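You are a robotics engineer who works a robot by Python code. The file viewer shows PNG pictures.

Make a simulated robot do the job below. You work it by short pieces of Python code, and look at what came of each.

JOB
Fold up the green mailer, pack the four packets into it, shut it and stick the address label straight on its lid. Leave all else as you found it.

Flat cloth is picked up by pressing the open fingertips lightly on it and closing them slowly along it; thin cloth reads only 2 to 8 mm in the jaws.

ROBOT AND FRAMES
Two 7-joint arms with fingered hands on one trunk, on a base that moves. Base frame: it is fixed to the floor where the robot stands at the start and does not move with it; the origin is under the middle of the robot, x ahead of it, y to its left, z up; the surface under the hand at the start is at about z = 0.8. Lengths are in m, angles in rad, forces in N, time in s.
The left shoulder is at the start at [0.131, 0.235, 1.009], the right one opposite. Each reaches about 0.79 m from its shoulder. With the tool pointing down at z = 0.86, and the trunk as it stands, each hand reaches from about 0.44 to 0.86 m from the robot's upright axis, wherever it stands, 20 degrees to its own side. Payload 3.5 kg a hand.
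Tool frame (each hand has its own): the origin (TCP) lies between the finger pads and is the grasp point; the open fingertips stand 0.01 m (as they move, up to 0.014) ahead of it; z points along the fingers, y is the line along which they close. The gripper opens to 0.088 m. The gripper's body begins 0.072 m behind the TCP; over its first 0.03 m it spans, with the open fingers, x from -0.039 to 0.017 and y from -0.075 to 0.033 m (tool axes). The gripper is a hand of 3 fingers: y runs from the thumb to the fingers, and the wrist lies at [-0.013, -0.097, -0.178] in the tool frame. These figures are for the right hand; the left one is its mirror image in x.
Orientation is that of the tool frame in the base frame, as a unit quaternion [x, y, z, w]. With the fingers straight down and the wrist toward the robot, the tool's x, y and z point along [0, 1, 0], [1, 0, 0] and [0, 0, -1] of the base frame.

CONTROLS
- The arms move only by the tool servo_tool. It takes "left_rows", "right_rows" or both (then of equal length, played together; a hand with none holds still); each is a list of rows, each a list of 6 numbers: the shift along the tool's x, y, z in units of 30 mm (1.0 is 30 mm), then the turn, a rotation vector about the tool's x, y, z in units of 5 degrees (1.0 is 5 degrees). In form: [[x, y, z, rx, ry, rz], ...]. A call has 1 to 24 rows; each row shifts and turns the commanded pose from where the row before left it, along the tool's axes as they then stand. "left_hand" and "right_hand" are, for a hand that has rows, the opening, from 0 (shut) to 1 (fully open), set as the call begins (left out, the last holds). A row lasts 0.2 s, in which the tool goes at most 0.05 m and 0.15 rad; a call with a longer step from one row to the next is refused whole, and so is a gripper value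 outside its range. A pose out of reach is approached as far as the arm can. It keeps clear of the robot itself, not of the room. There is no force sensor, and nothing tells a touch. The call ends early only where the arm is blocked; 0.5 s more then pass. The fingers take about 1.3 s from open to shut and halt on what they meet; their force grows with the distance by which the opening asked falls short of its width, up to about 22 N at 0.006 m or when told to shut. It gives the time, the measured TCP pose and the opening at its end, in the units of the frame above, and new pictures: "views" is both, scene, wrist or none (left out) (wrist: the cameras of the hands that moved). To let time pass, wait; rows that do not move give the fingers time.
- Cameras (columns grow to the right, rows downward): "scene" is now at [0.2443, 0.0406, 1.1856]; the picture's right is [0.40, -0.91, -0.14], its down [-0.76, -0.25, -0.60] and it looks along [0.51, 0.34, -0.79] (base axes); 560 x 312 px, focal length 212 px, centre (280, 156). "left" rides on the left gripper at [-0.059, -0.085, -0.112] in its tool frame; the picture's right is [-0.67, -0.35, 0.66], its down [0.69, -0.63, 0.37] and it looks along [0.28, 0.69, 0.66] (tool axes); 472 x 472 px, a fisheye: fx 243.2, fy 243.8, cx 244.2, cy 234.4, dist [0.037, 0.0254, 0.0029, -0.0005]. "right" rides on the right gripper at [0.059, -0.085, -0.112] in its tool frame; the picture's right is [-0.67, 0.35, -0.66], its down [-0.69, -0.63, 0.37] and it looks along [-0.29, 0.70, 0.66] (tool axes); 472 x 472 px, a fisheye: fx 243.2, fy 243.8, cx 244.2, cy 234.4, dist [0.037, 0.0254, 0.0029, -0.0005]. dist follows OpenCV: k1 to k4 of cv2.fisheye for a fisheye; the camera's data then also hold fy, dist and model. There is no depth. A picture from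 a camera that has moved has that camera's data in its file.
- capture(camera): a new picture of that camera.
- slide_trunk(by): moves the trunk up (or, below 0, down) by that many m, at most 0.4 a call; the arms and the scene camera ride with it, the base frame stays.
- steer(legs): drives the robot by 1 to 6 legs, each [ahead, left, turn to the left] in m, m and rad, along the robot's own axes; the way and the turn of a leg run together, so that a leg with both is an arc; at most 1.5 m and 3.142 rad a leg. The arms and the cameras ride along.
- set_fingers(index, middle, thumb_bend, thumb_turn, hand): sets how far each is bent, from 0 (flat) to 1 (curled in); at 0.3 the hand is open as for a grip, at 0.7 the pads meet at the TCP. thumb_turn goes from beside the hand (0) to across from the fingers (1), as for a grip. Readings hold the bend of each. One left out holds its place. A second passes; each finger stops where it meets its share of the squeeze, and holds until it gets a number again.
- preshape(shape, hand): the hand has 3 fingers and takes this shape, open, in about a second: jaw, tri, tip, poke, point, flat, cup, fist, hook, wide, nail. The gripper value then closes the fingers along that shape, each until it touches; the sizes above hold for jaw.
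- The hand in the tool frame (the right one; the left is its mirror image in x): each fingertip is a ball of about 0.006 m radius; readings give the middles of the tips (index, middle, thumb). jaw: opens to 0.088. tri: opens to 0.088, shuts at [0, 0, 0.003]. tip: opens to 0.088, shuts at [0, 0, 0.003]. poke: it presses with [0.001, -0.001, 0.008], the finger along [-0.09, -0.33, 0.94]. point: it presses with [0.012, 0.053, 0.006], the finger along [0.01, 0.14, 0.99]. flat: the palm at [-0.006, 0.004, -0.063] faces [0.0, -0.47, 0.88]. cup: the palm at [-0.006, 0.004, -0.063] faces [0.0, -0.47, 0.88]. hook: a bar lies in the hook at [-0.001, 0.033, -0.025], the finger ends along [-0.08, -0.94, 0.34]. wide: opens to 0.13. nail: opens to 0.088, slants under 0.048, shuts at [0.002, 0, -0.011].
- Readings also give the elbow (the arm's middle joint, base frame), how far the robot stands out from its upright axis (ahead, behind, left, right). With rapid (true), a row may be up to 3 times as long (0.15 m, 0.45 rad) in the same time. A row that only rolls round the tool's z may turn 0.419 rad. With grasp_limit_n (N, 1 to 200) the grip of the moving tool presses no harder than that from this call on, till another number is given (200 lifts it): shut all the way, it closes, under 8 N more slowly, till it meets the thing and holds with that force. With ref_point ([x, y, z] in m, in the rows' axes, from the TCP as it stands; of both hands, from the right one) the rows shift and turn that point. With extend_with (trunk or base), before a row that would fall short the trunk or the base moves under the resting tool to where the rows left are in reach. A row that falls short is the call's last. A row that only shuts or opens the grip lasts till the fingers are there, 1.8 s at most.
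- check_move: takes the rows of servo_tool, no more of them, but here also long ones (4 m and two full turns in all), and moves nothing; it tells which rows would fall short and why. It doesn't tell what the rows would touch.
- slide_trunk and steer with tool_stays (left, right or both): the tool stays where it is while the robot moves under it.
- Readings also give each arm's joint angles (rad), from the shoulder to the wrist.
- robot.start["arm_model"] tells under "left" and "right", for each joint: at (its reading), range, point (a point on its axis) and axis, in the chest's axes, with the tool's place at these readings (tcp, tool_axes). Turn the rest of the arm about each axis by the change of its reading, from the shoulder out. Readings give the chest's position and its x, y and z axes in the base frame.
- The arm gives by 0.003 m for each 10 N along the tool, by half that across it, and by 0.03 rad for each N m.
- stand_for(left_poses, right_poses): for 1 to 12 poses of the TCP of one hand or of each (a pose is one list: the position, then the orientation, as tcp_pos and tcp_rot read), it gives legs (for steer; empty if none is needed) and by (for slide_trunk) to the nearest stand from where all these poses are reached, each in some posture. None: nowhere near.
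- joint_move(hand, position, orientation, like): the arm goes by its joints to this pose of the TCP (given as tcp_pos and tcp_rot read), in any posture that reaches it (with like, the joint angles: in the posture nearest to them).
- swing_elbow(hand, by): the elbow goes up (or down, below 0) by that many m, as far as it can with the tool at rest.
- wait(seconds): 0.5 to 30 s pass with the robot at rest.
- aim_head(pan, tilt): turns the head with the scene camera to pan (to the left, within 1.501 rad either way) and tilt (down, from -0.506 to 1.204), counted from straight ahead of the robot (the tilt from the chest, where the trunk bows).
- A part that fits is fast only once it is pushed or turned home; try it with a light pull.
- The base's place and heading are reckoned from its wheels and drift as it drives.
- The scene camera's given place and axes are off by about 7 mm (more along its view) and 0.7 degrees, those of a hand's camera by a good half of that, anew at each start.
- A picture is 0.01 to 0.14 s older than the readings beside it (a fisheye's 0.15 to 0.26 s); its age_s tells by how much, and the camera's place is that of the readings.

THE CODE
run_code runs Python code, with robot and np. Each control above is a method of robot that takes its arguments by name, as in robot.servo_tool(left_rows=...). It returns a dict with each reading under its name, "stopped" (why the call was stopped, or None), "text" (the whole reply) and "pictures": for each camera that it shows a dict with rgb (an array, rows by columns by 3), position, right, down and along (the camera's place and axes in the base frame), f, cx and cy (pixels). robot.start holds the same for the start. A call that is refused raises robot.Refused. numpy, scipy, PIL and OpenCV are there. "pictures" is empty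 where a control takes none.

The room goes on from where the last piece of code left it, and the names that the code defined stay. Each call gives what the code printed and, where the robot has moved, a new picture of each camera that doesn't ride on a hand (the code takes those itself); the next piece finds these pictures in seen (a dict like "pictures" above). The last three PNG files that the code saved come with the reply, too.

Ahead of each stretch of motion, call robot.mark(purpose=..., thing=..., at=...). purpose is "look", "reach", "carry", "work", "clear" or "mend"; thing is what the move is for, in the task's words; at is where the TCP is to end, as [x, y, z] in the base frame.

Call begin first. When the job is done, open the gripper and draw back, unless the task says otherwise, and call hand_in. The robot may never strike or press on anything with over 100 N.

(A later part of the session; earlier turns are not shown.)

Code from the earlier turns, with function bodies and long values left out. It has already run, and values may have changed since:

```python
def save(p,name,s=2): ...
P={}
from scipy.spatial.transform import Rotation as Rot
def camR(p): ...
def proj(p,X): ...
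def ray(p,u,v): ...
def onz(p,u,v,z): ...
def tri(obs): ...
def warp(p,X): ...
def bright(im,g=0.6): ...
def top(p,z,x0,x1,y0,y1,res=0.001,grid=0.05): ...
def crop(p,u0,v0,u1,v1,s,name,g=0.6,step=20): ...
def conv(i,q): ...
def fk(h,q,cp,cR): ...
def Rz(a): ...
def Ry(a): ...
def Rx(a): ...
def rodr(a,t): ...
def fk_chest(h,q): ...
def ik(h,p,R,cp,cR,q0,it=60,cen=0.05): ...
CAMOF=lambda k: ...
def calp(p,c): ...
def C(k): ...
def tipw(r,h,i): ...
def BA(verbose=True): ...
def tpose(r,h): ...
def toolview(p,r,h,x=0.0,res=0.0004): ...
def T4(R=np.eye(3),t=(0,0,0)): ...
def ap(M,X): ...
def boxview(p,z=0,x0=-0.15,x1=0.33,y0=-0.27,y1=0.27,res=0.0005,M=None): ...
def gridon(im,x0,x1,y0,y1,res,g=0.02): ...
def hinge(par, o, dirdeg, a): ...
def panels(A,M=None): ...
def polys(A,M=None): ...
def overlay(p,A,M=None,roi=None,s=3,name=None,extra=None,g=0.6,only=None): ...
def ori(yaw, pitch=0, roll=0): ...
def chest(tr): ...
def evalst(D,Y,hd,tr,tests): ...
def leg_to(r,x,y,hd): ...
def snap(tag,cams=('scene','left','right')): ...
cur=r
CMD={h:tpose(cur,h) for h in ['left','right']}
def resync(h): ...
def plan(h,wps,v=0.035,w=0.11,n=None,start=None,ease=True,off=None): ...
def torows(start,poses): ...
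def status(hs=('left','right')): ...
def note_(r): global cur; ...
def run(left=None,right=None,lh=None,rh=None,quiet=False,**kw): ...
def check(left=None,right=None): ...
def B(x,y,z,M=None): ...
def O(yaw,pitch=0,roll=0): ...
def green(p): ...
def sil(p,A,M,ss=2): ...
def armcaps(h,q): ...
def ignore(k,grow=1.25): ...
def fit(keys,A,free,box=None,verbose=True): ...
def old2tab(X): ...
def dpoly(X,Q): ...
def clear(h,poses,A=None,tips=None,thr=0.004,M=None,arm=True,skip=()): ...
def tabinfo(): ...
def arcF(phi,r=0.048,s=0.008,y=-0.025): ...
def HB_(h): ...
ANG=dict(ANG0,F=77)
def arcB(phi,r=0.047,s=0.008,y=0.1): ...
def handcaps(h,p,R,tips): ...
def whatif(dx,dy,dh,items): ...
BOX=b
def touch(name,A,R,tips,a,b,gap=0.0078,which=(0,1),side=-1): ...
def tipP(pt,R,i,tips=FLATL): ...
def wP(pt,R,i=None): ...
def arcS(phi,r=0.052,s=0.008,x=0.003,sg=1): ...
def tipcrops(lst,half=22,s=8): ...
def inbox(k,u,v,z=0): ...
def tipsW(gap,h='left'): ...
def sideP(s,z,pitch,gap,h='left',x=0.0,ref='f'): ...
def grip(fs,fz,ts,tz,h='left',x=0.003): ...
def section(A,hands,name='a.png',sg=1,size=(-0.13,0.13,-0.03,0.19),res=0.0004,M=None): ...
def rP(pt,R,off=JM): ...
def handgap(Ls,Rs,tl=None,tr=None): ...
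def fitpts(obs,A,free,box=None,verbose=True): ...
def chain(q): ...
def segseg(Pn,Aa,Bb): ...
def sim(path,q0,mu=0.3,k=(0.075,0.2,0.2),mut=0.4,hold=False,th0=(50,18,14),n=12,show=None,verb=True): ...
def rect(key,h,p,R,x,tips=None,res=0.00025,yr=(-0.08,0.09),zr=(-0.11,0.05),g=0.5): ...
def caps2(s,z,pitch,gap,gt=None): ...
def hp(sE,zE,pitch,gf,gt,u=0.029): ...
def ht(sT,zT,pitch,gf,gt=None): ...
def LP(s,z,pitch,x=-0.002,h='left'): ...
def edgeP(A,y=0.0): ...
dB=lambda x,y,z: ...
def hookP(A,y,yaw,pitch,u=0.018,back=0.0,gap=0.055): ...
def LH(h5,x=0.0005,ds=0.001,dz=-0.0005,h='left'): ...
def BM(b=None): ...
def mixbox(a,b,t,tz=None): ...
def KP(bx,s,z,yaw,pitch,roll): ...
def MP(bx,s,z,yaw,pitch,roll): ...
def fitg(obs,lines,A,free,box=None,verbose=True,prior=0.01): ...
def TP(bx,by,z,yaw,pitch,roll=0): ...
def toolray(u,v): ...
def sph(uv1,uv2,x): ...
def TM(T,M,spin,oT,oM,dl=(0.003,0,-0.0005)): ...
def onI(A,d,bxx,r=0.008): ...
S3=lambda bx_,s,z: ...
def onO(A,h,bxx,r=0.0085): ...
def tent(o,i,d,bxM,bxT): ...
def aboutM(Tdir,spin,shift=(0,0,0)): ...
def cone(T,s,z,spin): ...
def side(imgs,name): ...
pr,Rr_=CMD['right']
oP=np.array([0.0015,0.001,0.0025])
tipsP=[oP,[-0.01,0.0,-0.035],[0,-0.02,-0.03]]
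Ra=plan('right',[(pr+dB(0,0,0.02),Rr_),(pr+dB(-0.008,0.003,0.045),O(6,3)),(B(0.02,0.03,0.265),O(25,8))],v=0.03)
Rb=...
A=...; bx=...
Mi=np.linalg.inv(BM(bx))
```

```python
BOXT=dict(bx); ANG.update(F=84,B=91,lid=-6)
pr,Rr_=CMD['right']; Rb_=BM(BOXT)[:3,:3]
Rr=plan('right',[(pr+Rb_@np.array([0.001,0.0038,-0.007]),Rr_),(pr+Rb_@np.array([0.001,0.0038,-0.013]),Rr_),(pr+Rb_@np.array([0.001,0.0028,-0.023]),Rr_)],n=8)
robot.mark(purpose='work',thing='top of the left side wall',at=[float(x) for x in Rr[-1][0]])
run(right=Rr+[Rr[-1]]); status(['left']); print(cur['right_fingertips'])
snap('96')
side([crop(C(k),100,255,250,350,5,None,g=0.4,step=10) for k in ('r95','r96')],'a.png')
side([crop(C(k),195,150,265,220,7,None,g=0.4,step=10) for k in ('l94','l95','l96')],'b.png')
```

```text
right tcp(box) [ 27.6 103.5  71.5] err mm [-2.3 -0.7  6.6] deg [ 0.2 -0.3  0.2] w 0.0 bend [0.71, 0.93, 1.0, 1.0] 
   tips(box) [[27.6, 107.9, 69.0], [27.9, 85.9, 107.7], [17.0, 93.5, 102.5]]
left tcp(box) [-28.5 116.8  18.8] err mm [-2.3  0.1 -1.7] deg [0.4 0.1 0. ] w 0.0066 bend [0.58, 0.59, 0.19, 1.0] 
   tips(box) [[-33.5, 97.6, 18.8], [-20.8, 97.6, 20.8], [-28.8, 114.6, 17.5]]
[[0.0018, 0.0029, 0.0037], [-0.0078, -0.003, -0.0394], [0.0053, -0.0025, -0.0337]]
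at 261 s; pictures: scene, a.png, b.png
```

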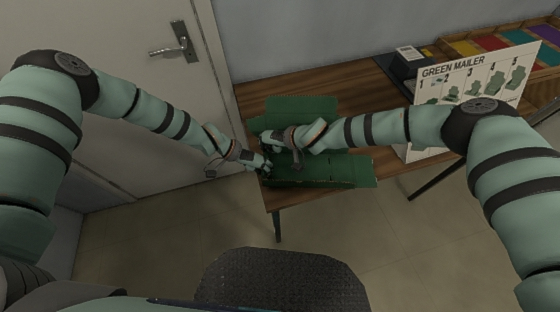

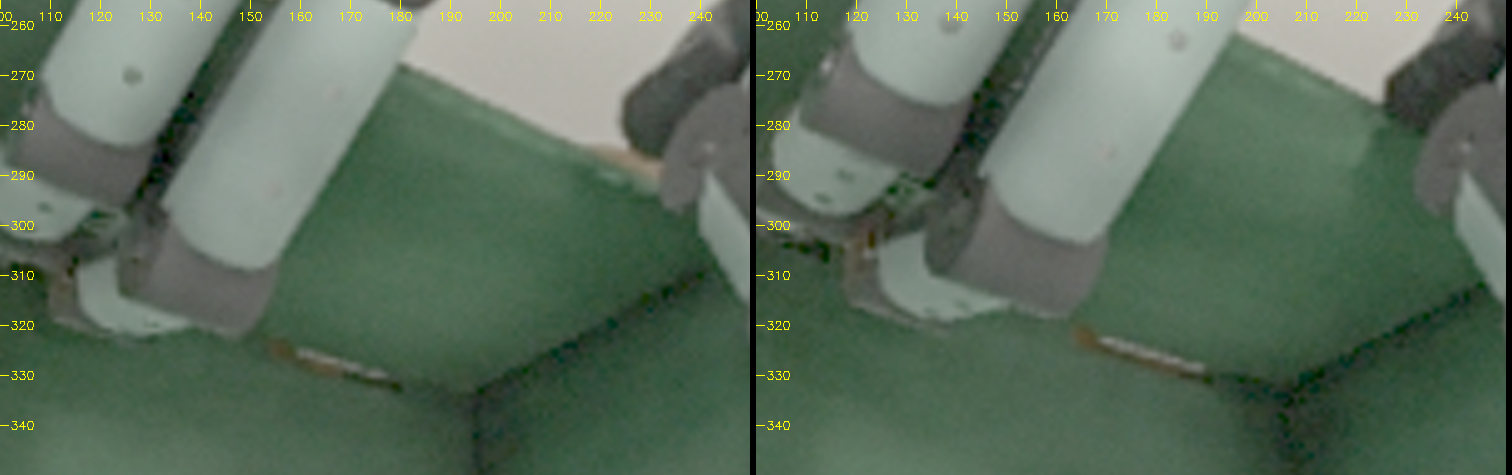

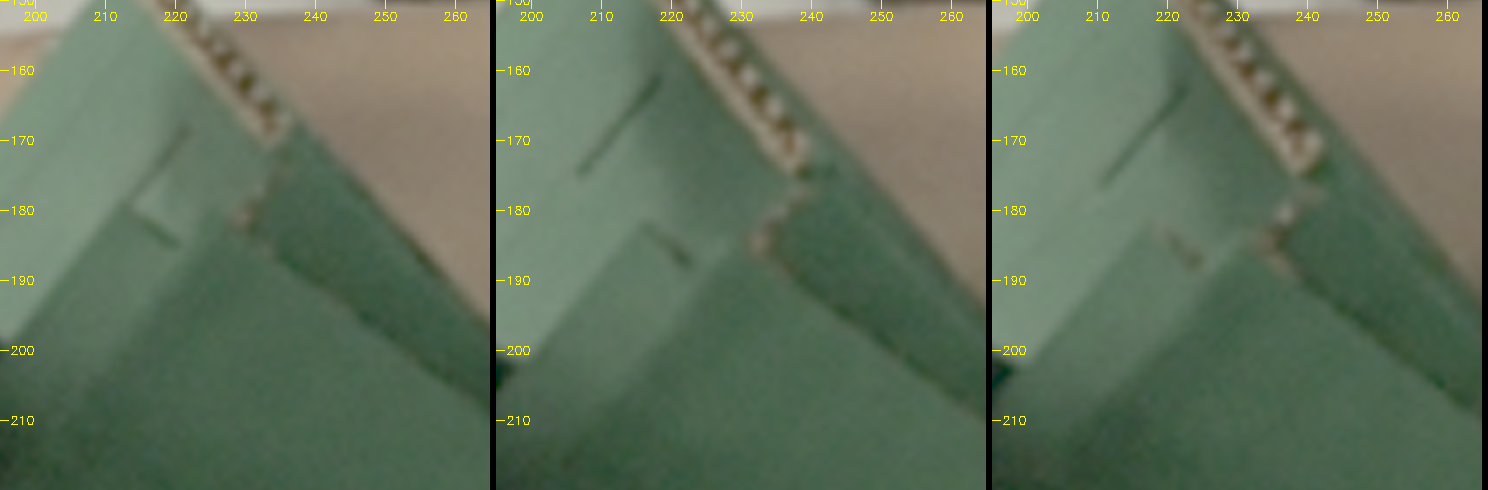

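```python
bx,A=fit(['l96','s96','r96'],dict(ANG),['x','y','z','h','rx','ry','F','B','lid','oL'],box=BOXT)
Mi=np.linalg.inv(BM(bx)); print([(ap(Mi,tipw(cur,h,i))*1000).round(1) for h in ('left','right') for i in range(3)])
side([crop(C('r96'),195,245,260,305,11,None,g=0.4,step=10),overlay(C('r96'),A,BM(bx),roi=(195,245,260,305),s=11,g=0.4,only=['sL'],extra=[tipw(cur,'right',0)])],'a.png')
side([crop(C('r96'),65,185,145,250,9,None,g=0.4,step=10),overlay(C('r96'),A,BM(bx),roi=(65,185,145,250),s=9,g=0.4,only=['sL','F','oL'])],'b.png')
crop(C('s96'),250,125,285,165,20,'c.png',step=5)
```

```text
{'x': 0.2941, 'y': 0.4247, 'z': 0.8032, 'h': -6.0, 'rx': -0.6, 'ry': 0.9, 'F': 83.2, 'B': 94.1, 'lid': -8.0, 'oL': 88.6} sens [ 9.29  4.57  3.93 11.45  8.87 12.3   8.71  6.22  4.72  2.64]
[array([-32.6, 100.3,  18.6]), array([-19.9, 100.6,  20.7]), array([-28.3, 117.4,  17.5]), array([ 27.5, 111.6,  69.8]), array([ 27.7,  89.2, 108.4]), array([ 16.7,  96.6, 103. ])]
at 261 s; pictures: a.png, b.png, c.png
```

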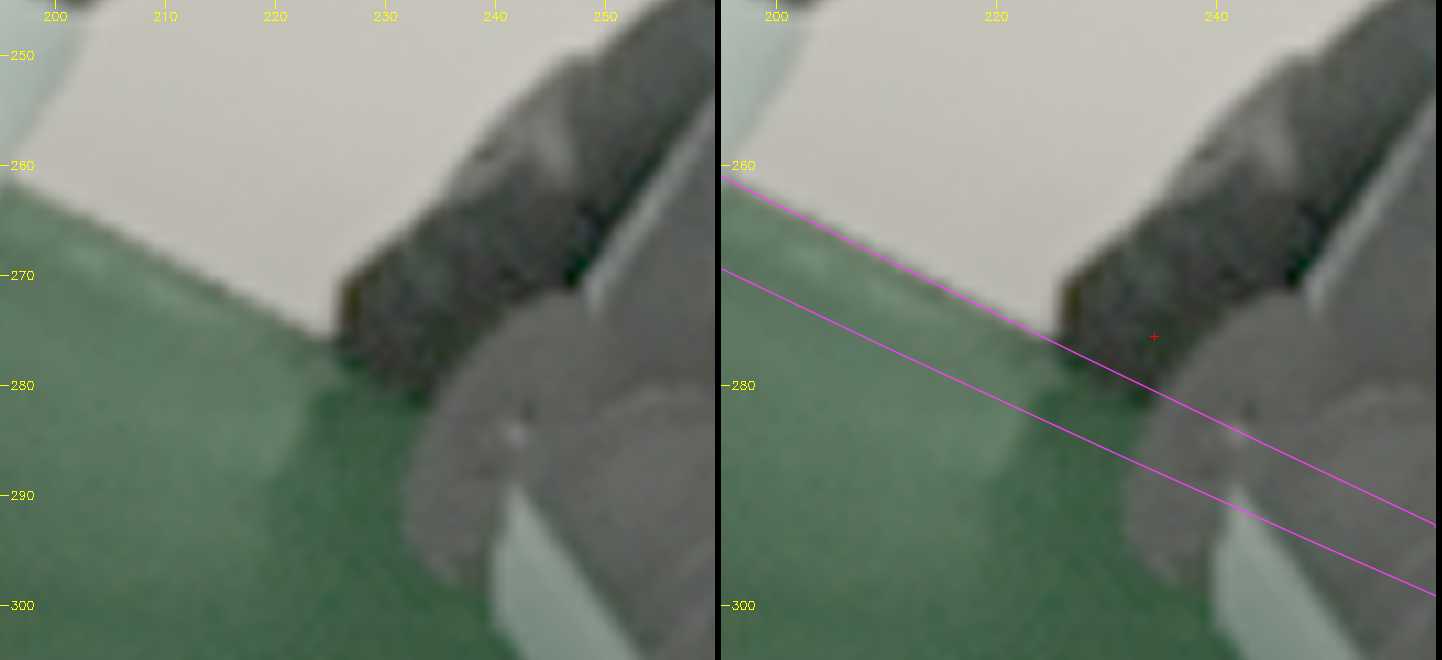

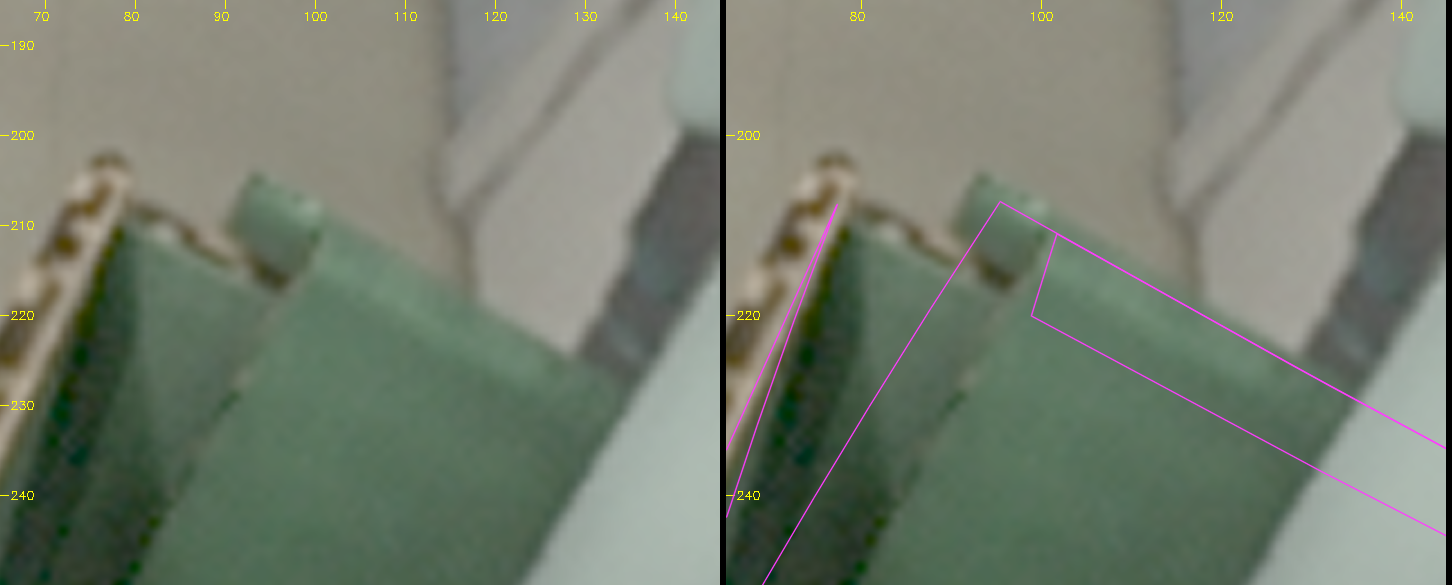

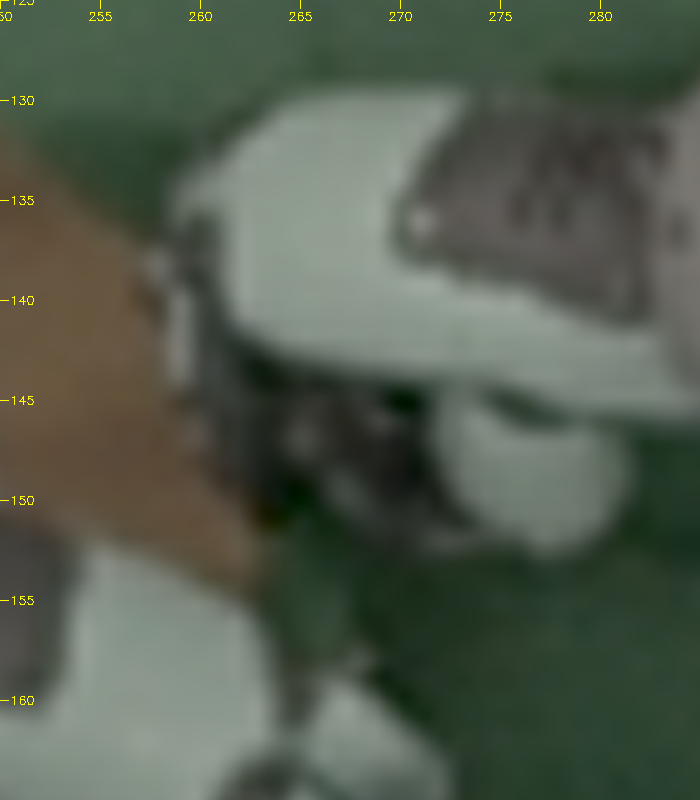

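```python
BOXT=dict(bx)
pr,Rr_=CMD['right']; Rb_=BM(BOXT)[:3,:3]
Rr=plan('right',[(pr+Rb_@np.array([0,-0.001,0.009]),Rr_),(pr+Rb_@np.array([0,-0.0055,0.011]),Rr_),(pr+Rb_@np.array([0,-0.0068,0.006]),Rr_),(pr+Rb_@np.array([0,-0.0072,-0.003]),Rr_)],n=9)
robot.mark(purpose='work',thing='top of the left side wall',at=[float(x) for x in Rr[-1][0]])
run(right=Rr+[Rr[-1]]); status(['left']); print(cur['right_fingertips'])
snap('97')
bx,A=fit(['l97','s97','r97'],dict(ANG),['x','y','z','h','rx','ry','F','B','lid','oL'],box=BOXT)
Mi=np.linalg.inv(BM(bx)); print([(ap(Mi,tipw(cur,h,i))*1000).round(1) for h in ('left','right') for i in range(3)])
side([crop(C(k),100,245,255,350,5,None,g=0.4,step=10) for k in ('r96','r97')],'a.png')
side([crop(C(k),65,185,145,250,9,None,g=0.4,step=10) for k in ('r96','r97')],'b.png')
```

```text
right tcp(box) [28.1 97.  63.3] err mm [-1.6  0.1  1.3] deg [ 0.  -0.   0.2] w 0.0 bend [0.7, 0.93, 1.0, 1.0] 
   tips(box) [[28.1, 101.4, 60.7], [28.6, 79.5, 99.6], [17.7, 87.1, 94.3]]
left tcp(box) [-28.9 117.3  18.7] err mm [-2.6  0.6 -1.8] deg [ 0.3  0.  -0.1] w 0.0067 bend [0.59, 0.57, 0.16, 1.0] 
   tips(box) [[-34.9, 98.9, 18.2], [-21.7, 95.4, 21.6], [-27.4, 115.3, 17.4]]
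[[0.0018, 0.0029, 0.0037], [-0.0078, -0.003, -0.0394], [0.0053, -0.0025, -0.0337]]
{'x': 0.2698, 'y': 0.4226, 'z': 0.8012, 'h': -19.4, 'rx': 0.3, 'ry': 0.3, 'F': 82.4, 'B': 95.3, 'lid': -11.7, 'oL': 86.3} sens [6.41 3.48 4.36 9.59 6.48 9.11 6.36 5.7  4.41 1.21]
[array([-34.4, 101.3,  18.7]), array([-20.7, 101.3,  22.2]), array([-31.2, 119. ,  17.9]), array([ 25.8, 120.1,  61.5]), array([ 31.6,  99.3, 100.5]), array([ 19.2, 103.8,  95.1])]
at 264 s; pictures: scene, a.png, b.png
```

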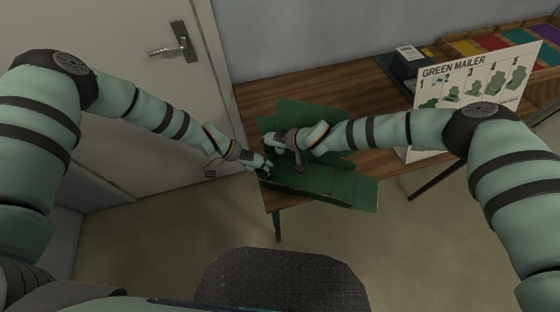

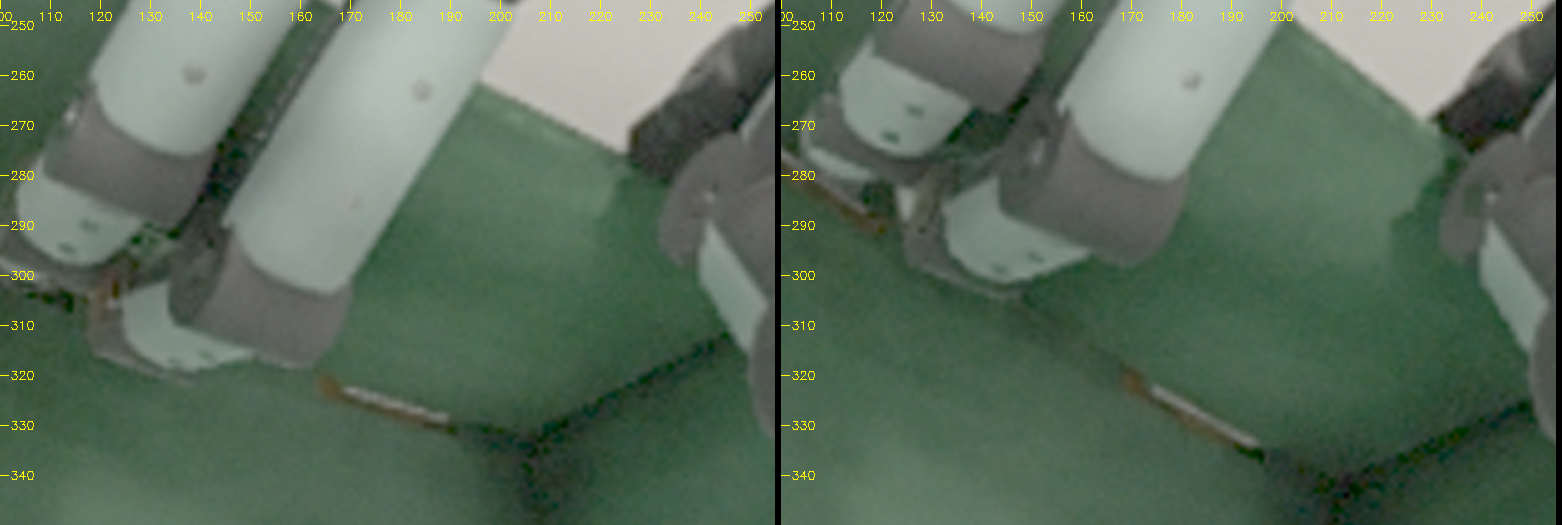

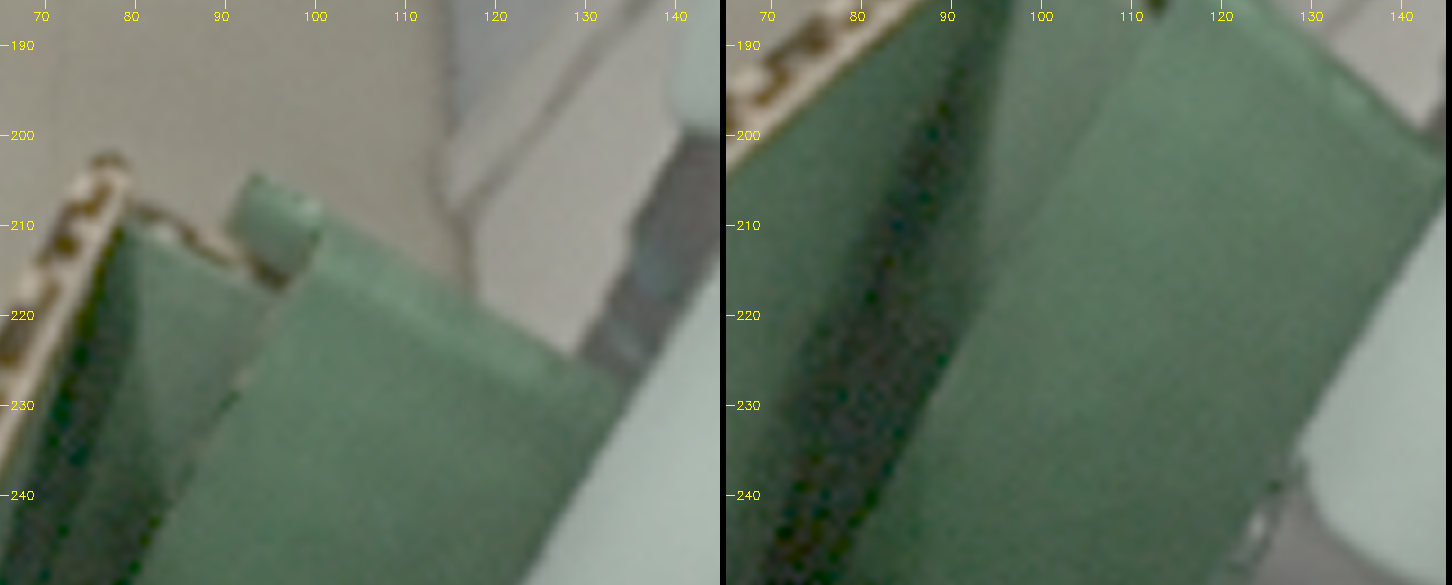

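```python
import inspect
print(bx, BOX)
print(ANG)
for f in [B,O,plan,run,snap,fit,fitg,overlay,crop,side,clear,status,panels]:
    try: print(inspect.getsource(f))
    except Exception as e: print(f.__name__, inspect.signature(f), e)
snap('98')
side([P['s98']['rgb'],P['l98']['rgb'],P['r98']['rgb']],'a.png')
```

```text
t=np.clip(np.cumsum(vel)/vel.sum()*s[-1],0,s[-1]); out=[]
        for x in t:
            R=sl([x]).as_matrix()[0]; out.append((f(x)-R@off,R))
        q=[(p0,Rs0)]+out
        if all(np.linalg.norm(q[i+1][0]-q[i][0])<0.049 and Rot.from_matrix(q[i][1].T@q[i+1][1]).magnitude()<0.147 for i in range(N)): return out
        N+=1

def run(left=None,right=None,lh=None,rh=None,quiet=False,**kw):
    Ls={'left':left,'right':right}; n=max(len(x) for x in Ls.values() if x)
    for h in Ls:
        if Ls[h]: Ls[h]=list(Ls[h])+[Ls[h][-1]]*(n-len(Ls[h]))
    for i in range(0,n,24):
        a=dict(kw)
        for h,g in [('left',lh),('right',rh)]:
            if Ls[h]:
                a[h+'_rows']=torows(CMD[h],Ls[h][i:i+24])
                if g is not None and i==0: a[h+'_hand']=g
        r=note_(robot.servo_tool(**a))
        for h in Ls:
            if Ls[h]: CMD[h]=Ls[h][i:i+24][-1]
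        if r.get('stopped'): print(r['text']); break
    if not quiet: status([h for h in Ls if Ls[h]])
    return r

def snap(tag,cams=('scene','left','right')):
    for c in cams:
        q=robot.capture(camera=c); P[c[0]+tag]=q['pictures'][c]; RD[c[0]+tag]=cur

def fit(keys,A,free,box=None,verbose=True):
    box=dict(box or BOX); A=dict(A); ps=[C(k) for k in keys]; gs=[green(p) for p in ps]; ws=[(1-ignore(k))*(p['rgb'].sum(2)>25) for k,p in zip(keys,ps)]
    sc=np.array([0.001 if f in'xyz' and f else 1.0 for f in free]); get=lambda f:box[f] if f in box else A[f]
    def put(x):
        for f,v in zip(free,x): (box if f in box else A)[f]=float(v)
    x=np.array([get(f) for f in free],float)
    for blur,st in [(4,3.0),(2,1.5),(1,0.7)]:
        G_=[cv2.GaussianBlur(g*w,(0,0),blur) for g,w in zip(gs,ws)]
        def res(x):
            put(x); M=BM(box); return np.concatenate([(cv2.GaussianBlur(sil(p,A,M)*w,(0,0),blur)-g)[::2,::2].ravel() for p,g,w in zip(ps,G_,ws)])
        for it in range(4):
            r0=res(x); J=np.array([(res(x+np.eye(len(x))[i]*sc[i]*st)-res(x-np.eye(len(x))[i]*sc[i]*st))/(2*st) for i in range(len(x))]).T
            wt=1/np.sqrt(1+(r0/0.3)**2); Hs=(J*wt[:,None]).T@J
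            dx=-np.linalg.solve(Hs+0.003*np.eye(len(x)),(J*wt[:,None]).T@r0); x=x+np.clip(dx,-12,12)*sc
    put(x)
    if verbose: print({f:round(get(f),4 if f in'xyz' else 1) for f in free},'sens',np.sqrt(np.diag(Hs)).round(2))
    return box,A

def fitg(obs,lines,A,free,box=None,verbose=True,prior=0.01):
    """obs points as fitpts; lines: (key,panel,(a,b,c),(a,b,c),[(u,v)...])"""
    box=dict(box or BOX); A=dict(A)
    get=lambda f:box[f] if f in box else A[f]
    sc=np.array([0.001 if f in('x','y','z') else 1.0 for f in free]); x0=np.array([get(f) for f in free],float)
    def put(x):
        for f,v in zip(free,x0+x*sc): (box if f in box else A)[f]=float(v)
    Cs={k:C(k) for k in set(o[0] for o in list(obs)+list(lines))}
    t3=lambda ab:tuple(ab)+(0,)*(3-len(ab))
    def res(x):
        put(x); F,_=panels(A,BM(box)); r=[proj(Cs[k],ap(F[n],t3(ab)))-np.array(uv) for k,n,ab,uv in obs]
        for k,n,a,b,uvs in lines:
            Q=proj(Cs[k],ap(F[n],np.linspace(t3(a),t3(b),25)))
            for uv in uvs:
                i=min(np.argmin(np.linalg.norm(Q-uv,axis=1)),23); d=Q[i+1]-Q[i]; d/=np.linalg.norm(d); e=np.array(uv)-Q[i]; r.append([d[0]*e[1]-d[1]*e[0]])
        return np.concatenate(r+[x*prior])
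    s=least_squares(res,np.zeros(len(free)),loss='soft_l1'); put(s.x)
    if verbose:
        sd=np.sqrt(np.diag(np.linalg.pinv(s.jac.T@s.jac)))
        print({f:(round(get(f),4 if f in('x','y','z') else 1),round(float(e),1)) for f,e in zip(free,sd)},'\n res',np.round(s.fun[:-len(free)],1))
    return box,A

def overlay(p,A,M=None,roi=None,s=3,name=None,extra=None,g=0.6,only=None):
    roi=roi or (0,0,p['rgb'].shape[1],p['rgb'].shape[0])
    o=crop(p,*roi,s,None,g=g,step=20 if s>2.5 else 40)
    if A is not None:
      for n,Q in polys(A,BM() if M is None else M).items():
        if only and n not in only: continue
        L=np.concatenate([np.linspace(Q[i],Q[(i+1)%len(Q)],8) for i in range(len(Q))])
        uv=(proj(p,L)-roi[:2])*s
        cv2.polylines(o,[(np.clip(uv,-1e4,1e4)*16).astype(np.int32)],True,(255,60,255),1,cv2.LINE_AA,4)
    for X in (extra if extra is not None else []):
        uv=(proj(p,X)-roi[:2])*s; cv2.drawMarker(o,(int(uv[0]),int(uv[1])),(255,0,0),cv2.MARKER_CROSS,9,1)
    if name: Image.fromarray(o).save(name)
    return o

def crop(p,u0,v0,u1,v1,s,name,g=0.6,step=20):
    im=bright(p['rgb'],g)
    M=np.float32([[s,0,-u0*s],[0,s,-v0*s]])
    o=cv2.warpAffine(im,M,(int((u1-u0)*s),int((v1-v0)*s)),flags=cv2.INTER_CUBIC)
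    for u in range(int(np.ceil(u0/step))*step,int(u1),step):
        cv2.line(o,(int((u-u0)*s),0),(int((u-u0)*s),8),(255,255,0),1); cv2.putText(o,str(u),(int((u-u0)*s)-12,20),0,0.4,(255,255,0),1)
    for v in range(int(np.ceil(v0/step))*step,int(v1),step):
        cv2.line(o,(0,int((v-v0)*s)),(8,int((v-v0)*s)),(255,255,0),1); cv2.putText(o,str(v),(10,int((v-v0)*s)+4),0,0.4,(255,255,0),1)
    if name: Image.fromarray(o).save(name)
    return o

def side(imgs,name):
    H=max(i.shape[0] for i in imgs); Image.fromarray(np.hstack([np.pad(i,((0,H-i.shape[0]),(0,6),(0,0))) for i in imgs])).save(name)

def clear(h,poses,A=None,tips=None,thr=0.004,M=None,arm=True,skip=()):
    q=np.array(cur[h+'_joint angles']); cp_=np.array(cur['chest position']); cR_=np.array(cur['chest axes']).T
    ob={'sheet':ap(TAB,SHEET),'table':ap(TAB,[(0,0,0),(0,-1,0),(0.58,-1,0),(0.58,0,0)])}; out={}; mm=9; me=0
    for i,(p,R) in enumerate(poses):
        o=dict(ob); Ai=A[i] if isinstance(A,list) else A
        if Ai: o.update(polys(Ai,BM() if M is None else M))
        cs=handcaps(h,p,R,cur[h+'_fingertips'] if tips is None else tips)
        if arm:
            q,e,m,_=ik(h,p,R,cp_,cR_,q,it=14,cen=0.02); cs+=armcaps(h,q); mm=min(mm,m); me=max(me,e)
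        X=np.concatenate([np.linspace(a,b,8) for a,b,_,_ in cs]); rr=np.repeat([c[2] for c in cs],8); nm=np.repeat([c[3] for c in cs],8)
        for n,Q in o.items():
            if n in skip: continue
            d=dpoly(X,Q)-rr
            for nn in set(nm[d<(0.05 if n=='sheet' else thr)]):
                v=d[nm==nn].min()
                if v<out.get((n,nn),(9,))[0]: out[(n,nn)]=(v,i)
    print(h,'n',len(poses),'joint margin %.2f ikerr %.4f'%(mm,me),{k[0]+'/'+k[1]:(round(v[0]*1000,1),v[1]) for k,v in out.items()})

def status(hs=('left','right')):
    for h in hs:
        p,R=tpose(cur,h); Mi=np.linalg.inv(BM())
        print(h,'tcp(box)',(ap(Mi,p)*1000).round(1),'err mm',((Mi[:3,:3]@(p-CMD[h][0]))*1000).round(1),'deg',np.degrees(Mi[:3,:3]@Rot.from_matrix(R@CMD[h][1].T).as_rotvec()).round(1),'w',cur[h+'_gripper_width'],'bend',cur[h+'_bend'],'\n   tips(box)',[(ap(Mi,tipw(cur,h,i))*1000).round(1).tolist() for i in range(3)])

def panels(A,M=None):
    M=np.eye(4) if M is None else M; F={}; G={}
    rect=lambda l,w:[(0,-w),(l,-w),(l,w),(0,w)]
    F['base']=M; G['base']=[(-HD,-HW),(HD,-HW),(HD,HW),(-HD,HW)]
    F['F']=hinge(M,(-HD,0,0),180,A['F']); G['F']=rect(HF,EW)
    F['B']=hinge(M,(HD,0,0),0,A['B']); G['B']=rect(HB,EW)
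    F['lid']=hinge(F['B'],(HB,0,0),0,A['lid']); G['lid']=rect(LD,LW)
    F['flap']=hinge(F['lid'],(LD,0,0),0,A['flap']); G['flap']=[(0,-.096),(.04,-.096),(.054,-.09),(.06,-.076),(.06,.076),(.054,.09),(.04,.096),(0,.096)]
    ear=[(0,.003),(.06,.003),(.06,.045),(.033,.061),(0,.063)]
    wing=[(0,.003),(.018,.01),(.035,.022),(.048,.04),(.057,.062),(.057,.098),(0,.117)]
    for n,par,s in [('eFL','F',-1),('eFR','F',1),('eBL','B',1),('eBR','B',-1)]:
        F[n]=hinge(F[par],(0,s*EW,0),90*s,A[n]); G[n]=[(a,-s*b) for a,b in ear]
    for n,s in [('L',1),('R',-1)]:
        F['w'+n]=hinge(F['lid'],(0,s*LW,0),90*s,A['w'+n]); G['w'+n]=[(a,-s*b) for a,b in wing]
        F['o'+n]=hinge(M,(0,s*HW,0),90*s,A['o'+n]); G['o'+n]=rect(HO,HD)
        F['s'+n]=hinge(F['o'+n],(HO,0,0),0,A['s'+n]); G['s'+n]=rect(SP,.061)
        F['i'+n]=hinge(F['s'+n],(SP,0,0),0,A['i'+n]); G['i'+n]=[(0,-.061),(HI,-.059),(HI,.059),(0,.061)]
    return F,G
at 264 s; pictures: a.png
```

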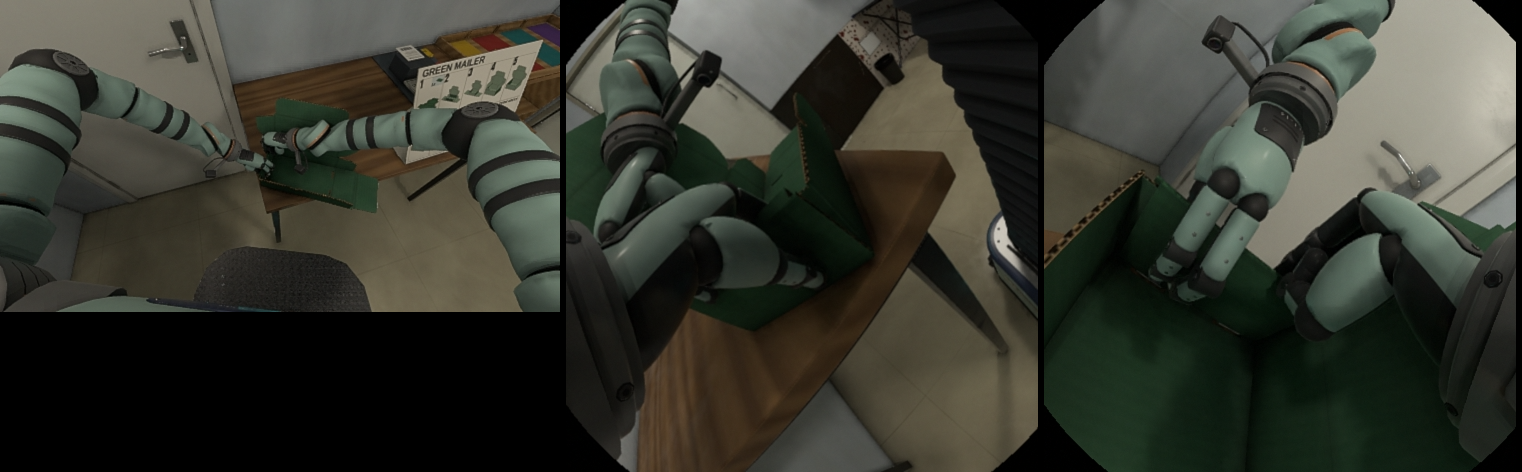

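```python
BOXold=dict(BOX); BOX=dict(bx); BOX['rx']=0;BOX['ry']=0;BOX['z']=0.802
A=dict(ANG); A['sL']=70; A['iL']=110; A['lid']=-8
status(); tabinfo()
o1=overlay(C('r98'),A,roi=(0,120,360,420),s=3,g=0.5,only=['oL','sL','iL','F','B','eFL','base'])
o2=overlay(C('l98'),A,roi=(60,80,400,380),s=3,g=0.5,only=['oL','sL','iL','F','B','eFL','base'])
side([o1,o2],'a.png')
overlay(C('s98'),A,roi=(190,70,400,230),s=6,name='b.png')
```

```text
left tcp(box) [-33.1 120.5  19.2] err mm [-2.7 -0.1 -1.8] deg [ 0.3  0.1 -0.1] w 0.0067 bend [0.59, 0.57, 0.16, 1.0] 
   tips(box) [[-34.3, 101.2, 18.7], [-20.6, 101.1, 22.1], [-31.1, 118.9, 17.9]]
right tcp(box) [ 27.2 115.5  63.8] err mm [-1.5 -0.3  1.3] deg [ 0.  -0.   0.2] w 0.0 bend [0.7, 0.93, 1.0, 1.0] 
   tips(box) [[26.1, 119.7, 61.2], [32.1, 98.7, 100.1], [19.6, 103.3, 94.8]]
FL [82. -6.]; FR [ -33. -196.]; ftopL [26. 24.]; ftopR [ -86. -160.]; lidL0 [ 243. -116.]; lidL1 [ 345. -179.]; wing [ 340. -109.]; rflap [ -99. -312.]; rout [ -67. -251.]; c [  79. -134.];
at 264 s; pictures: b.png
```

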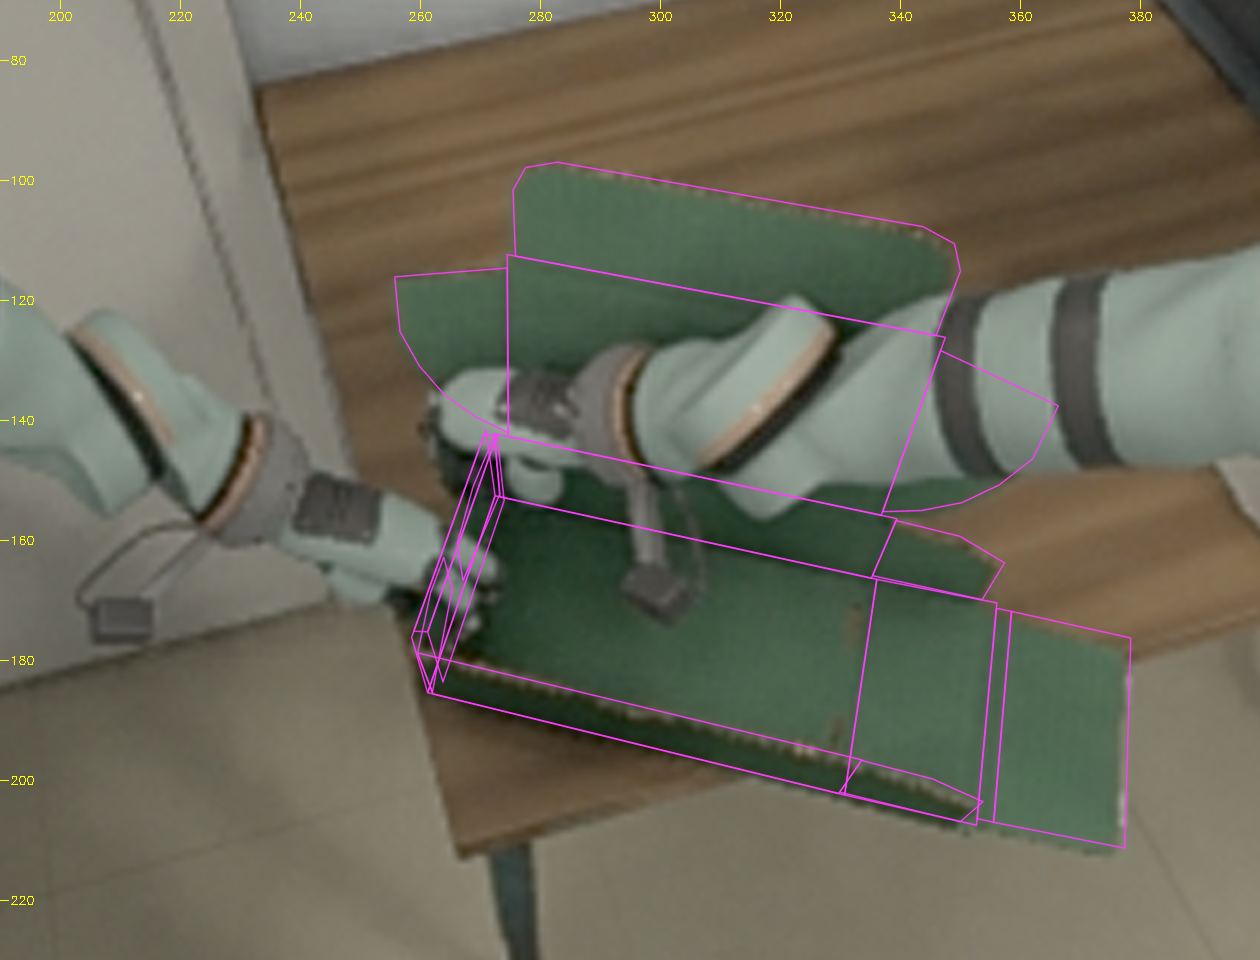

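View a.png

```text
The path a.png is not an absolute path, it should start with `/`. Maybe you meant /a.png?
```

```python
import os; print(os.getcwd())
o1=overlay(C('r98'),A,roi=(0,120,360,420),s=3.5,g=0.5,only=['oL','sL','iL','F','B','eFL','base'],name='a.png')
o2=overlay(C('l98'),A,roi=(60,80,400,380),s=3.5,g=0.5,only=['oL','sL','iL','F','B','eFL','base'],name='b.png')
crop(C('r98'),0,120,360,420,3.5,'c.png',g=0.5)
for h in CMD: 
    print(h, Rot.from_matrix(Rz(-BOX['h'])@CMD[h][1]).as_matrix().round(2))
```

```text
/workdir/runs/start0
left [[ 0.98  0.19  0.04]
 [ 0.2  -0.96 -0.19]
 [ 0.    0.19 -0.98]]
right [[-0.98  0.17  0.06]
 [ 0.18  0.93  0.32]
 [ 0.    0.33 -0.95]]
at 264 s; pictures: a.png, b.png, c.png
```

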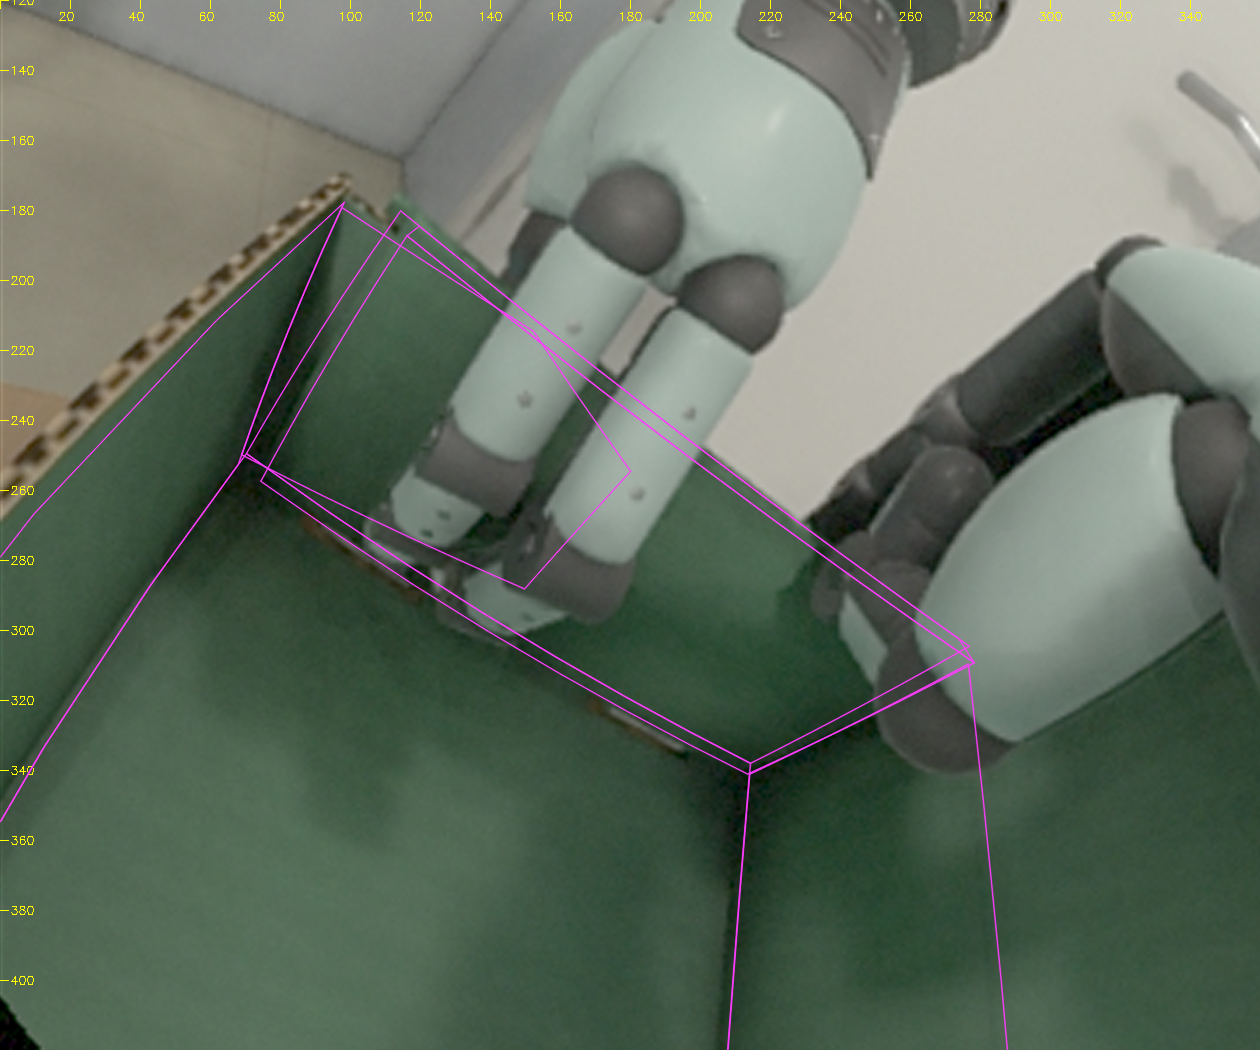

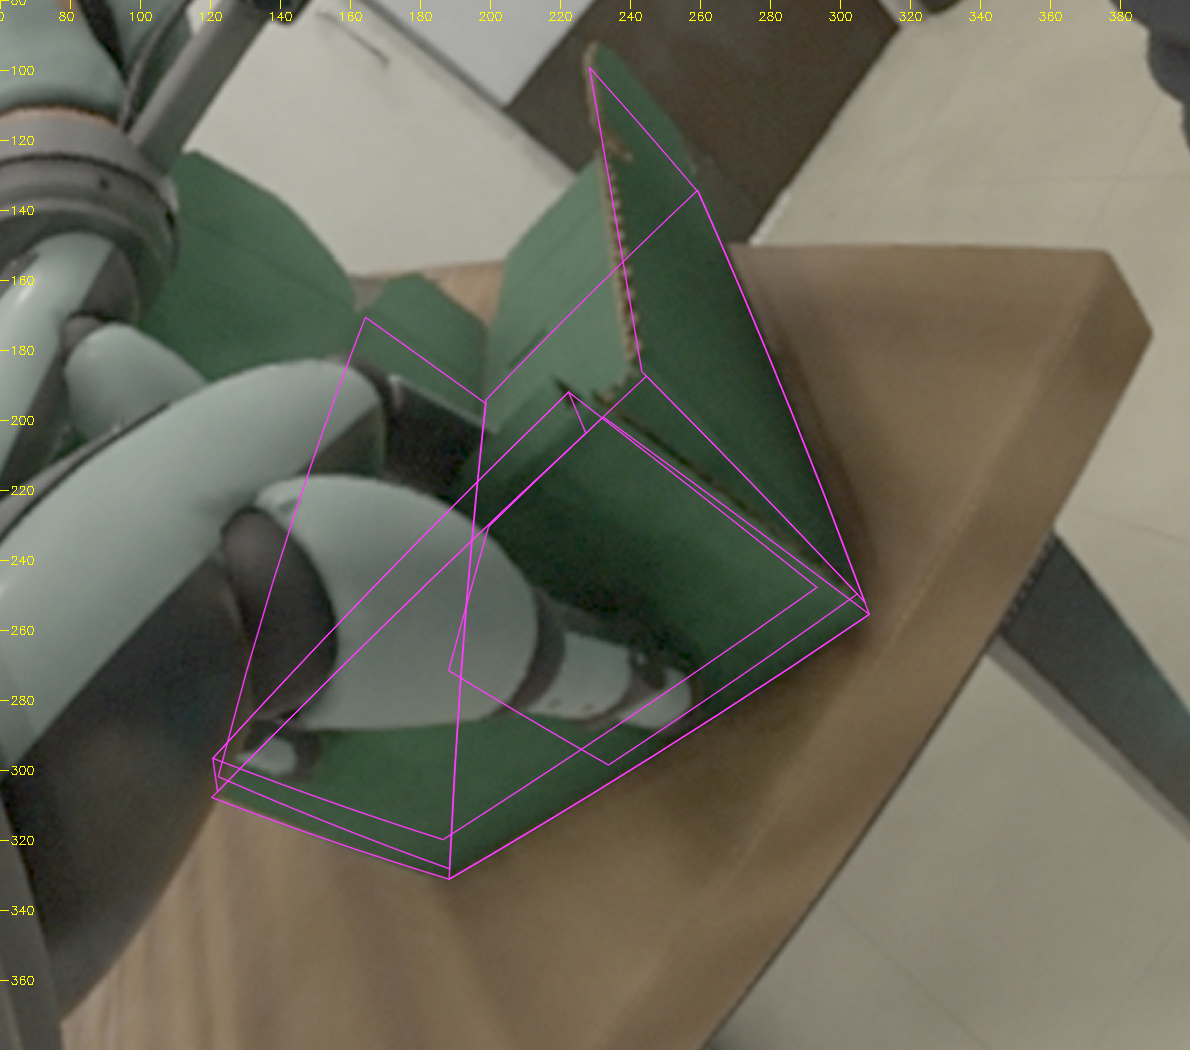

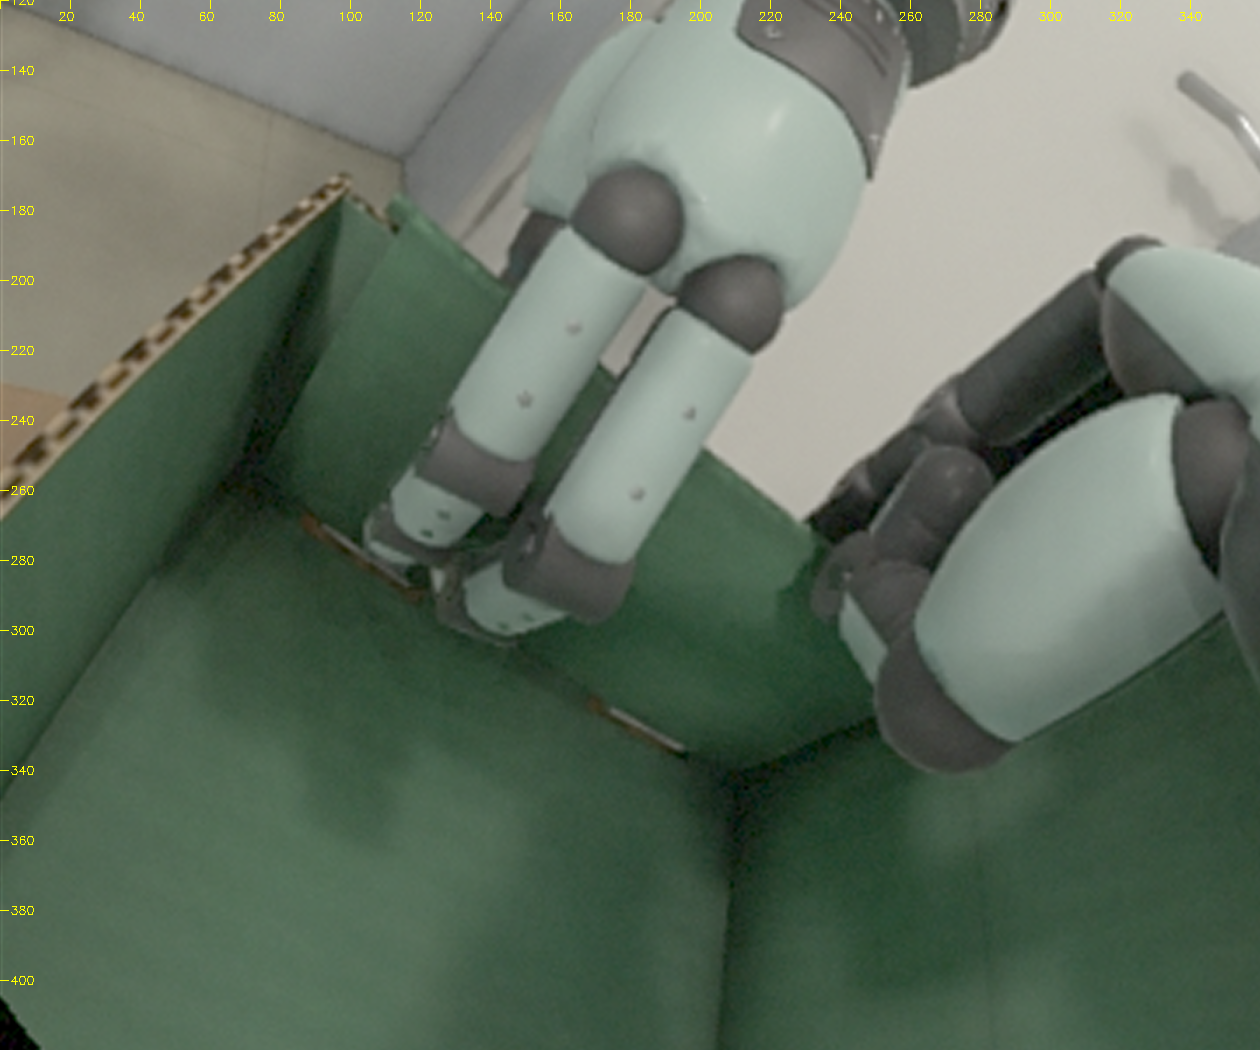

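```python
oPk=np.array([0.0018,0.0029,0.0037])
Rr=O(82,19)
p0=CMD['right'][0]+CMD['right'][1]@oPk
print(ap(np.linalg.inv(BM()),p0))
R_=plan('right',[(B(0.027,0.121,0.074),None),(B(0.026,0.116,0.085),Rr),(B(0.025,0.105,0.085),Rr),(B(0.025,0.1035,0.0795),Rr)],v=0.012,off=oPk)
print(len(R_)); print(handgap([CMD['left']]*len(R_),R_,cur['left_fingertips'],cur['right_fingertips']))
robot.mark(purpose='mend',thing='left inner wall of the green mailer',at=R_[-1][0].tolist())
run(right=R_)
snap('99')
o1=overlay(C('r99'),A,roi=(160,200,320,340),s=5,g=0.5,only=['oL','sL','iL'],extra=[tipw(cur,'right',0)])
o2=overlay(C('s99'),A,roi=(240,120,300,190),s=10,g=0.5,only=['oL','sL','iL'],extra=[tipw(cur,'right',0)])
side([o1,o2],'a.png')
```

```text
[0.02763905 0.12003636 0.05994734]
6
hand gap (np.float64(0.021), 0, 'palm', 'tip2')
None
right tcp(box) [25.  98.6 84.2] err mm [-1.3 -0.7  2.1] deg [-0.  -0.2  0.3] w 0.0 bend [0.71, 0.93, 1.0, 1.0] 
   tips(box) [[23.6, 97.4, 82.0], [30.5, 82.1, 120.5], [17.8, 86.1, 115.2]]
at 265 s; pictures: scene, a.png
```

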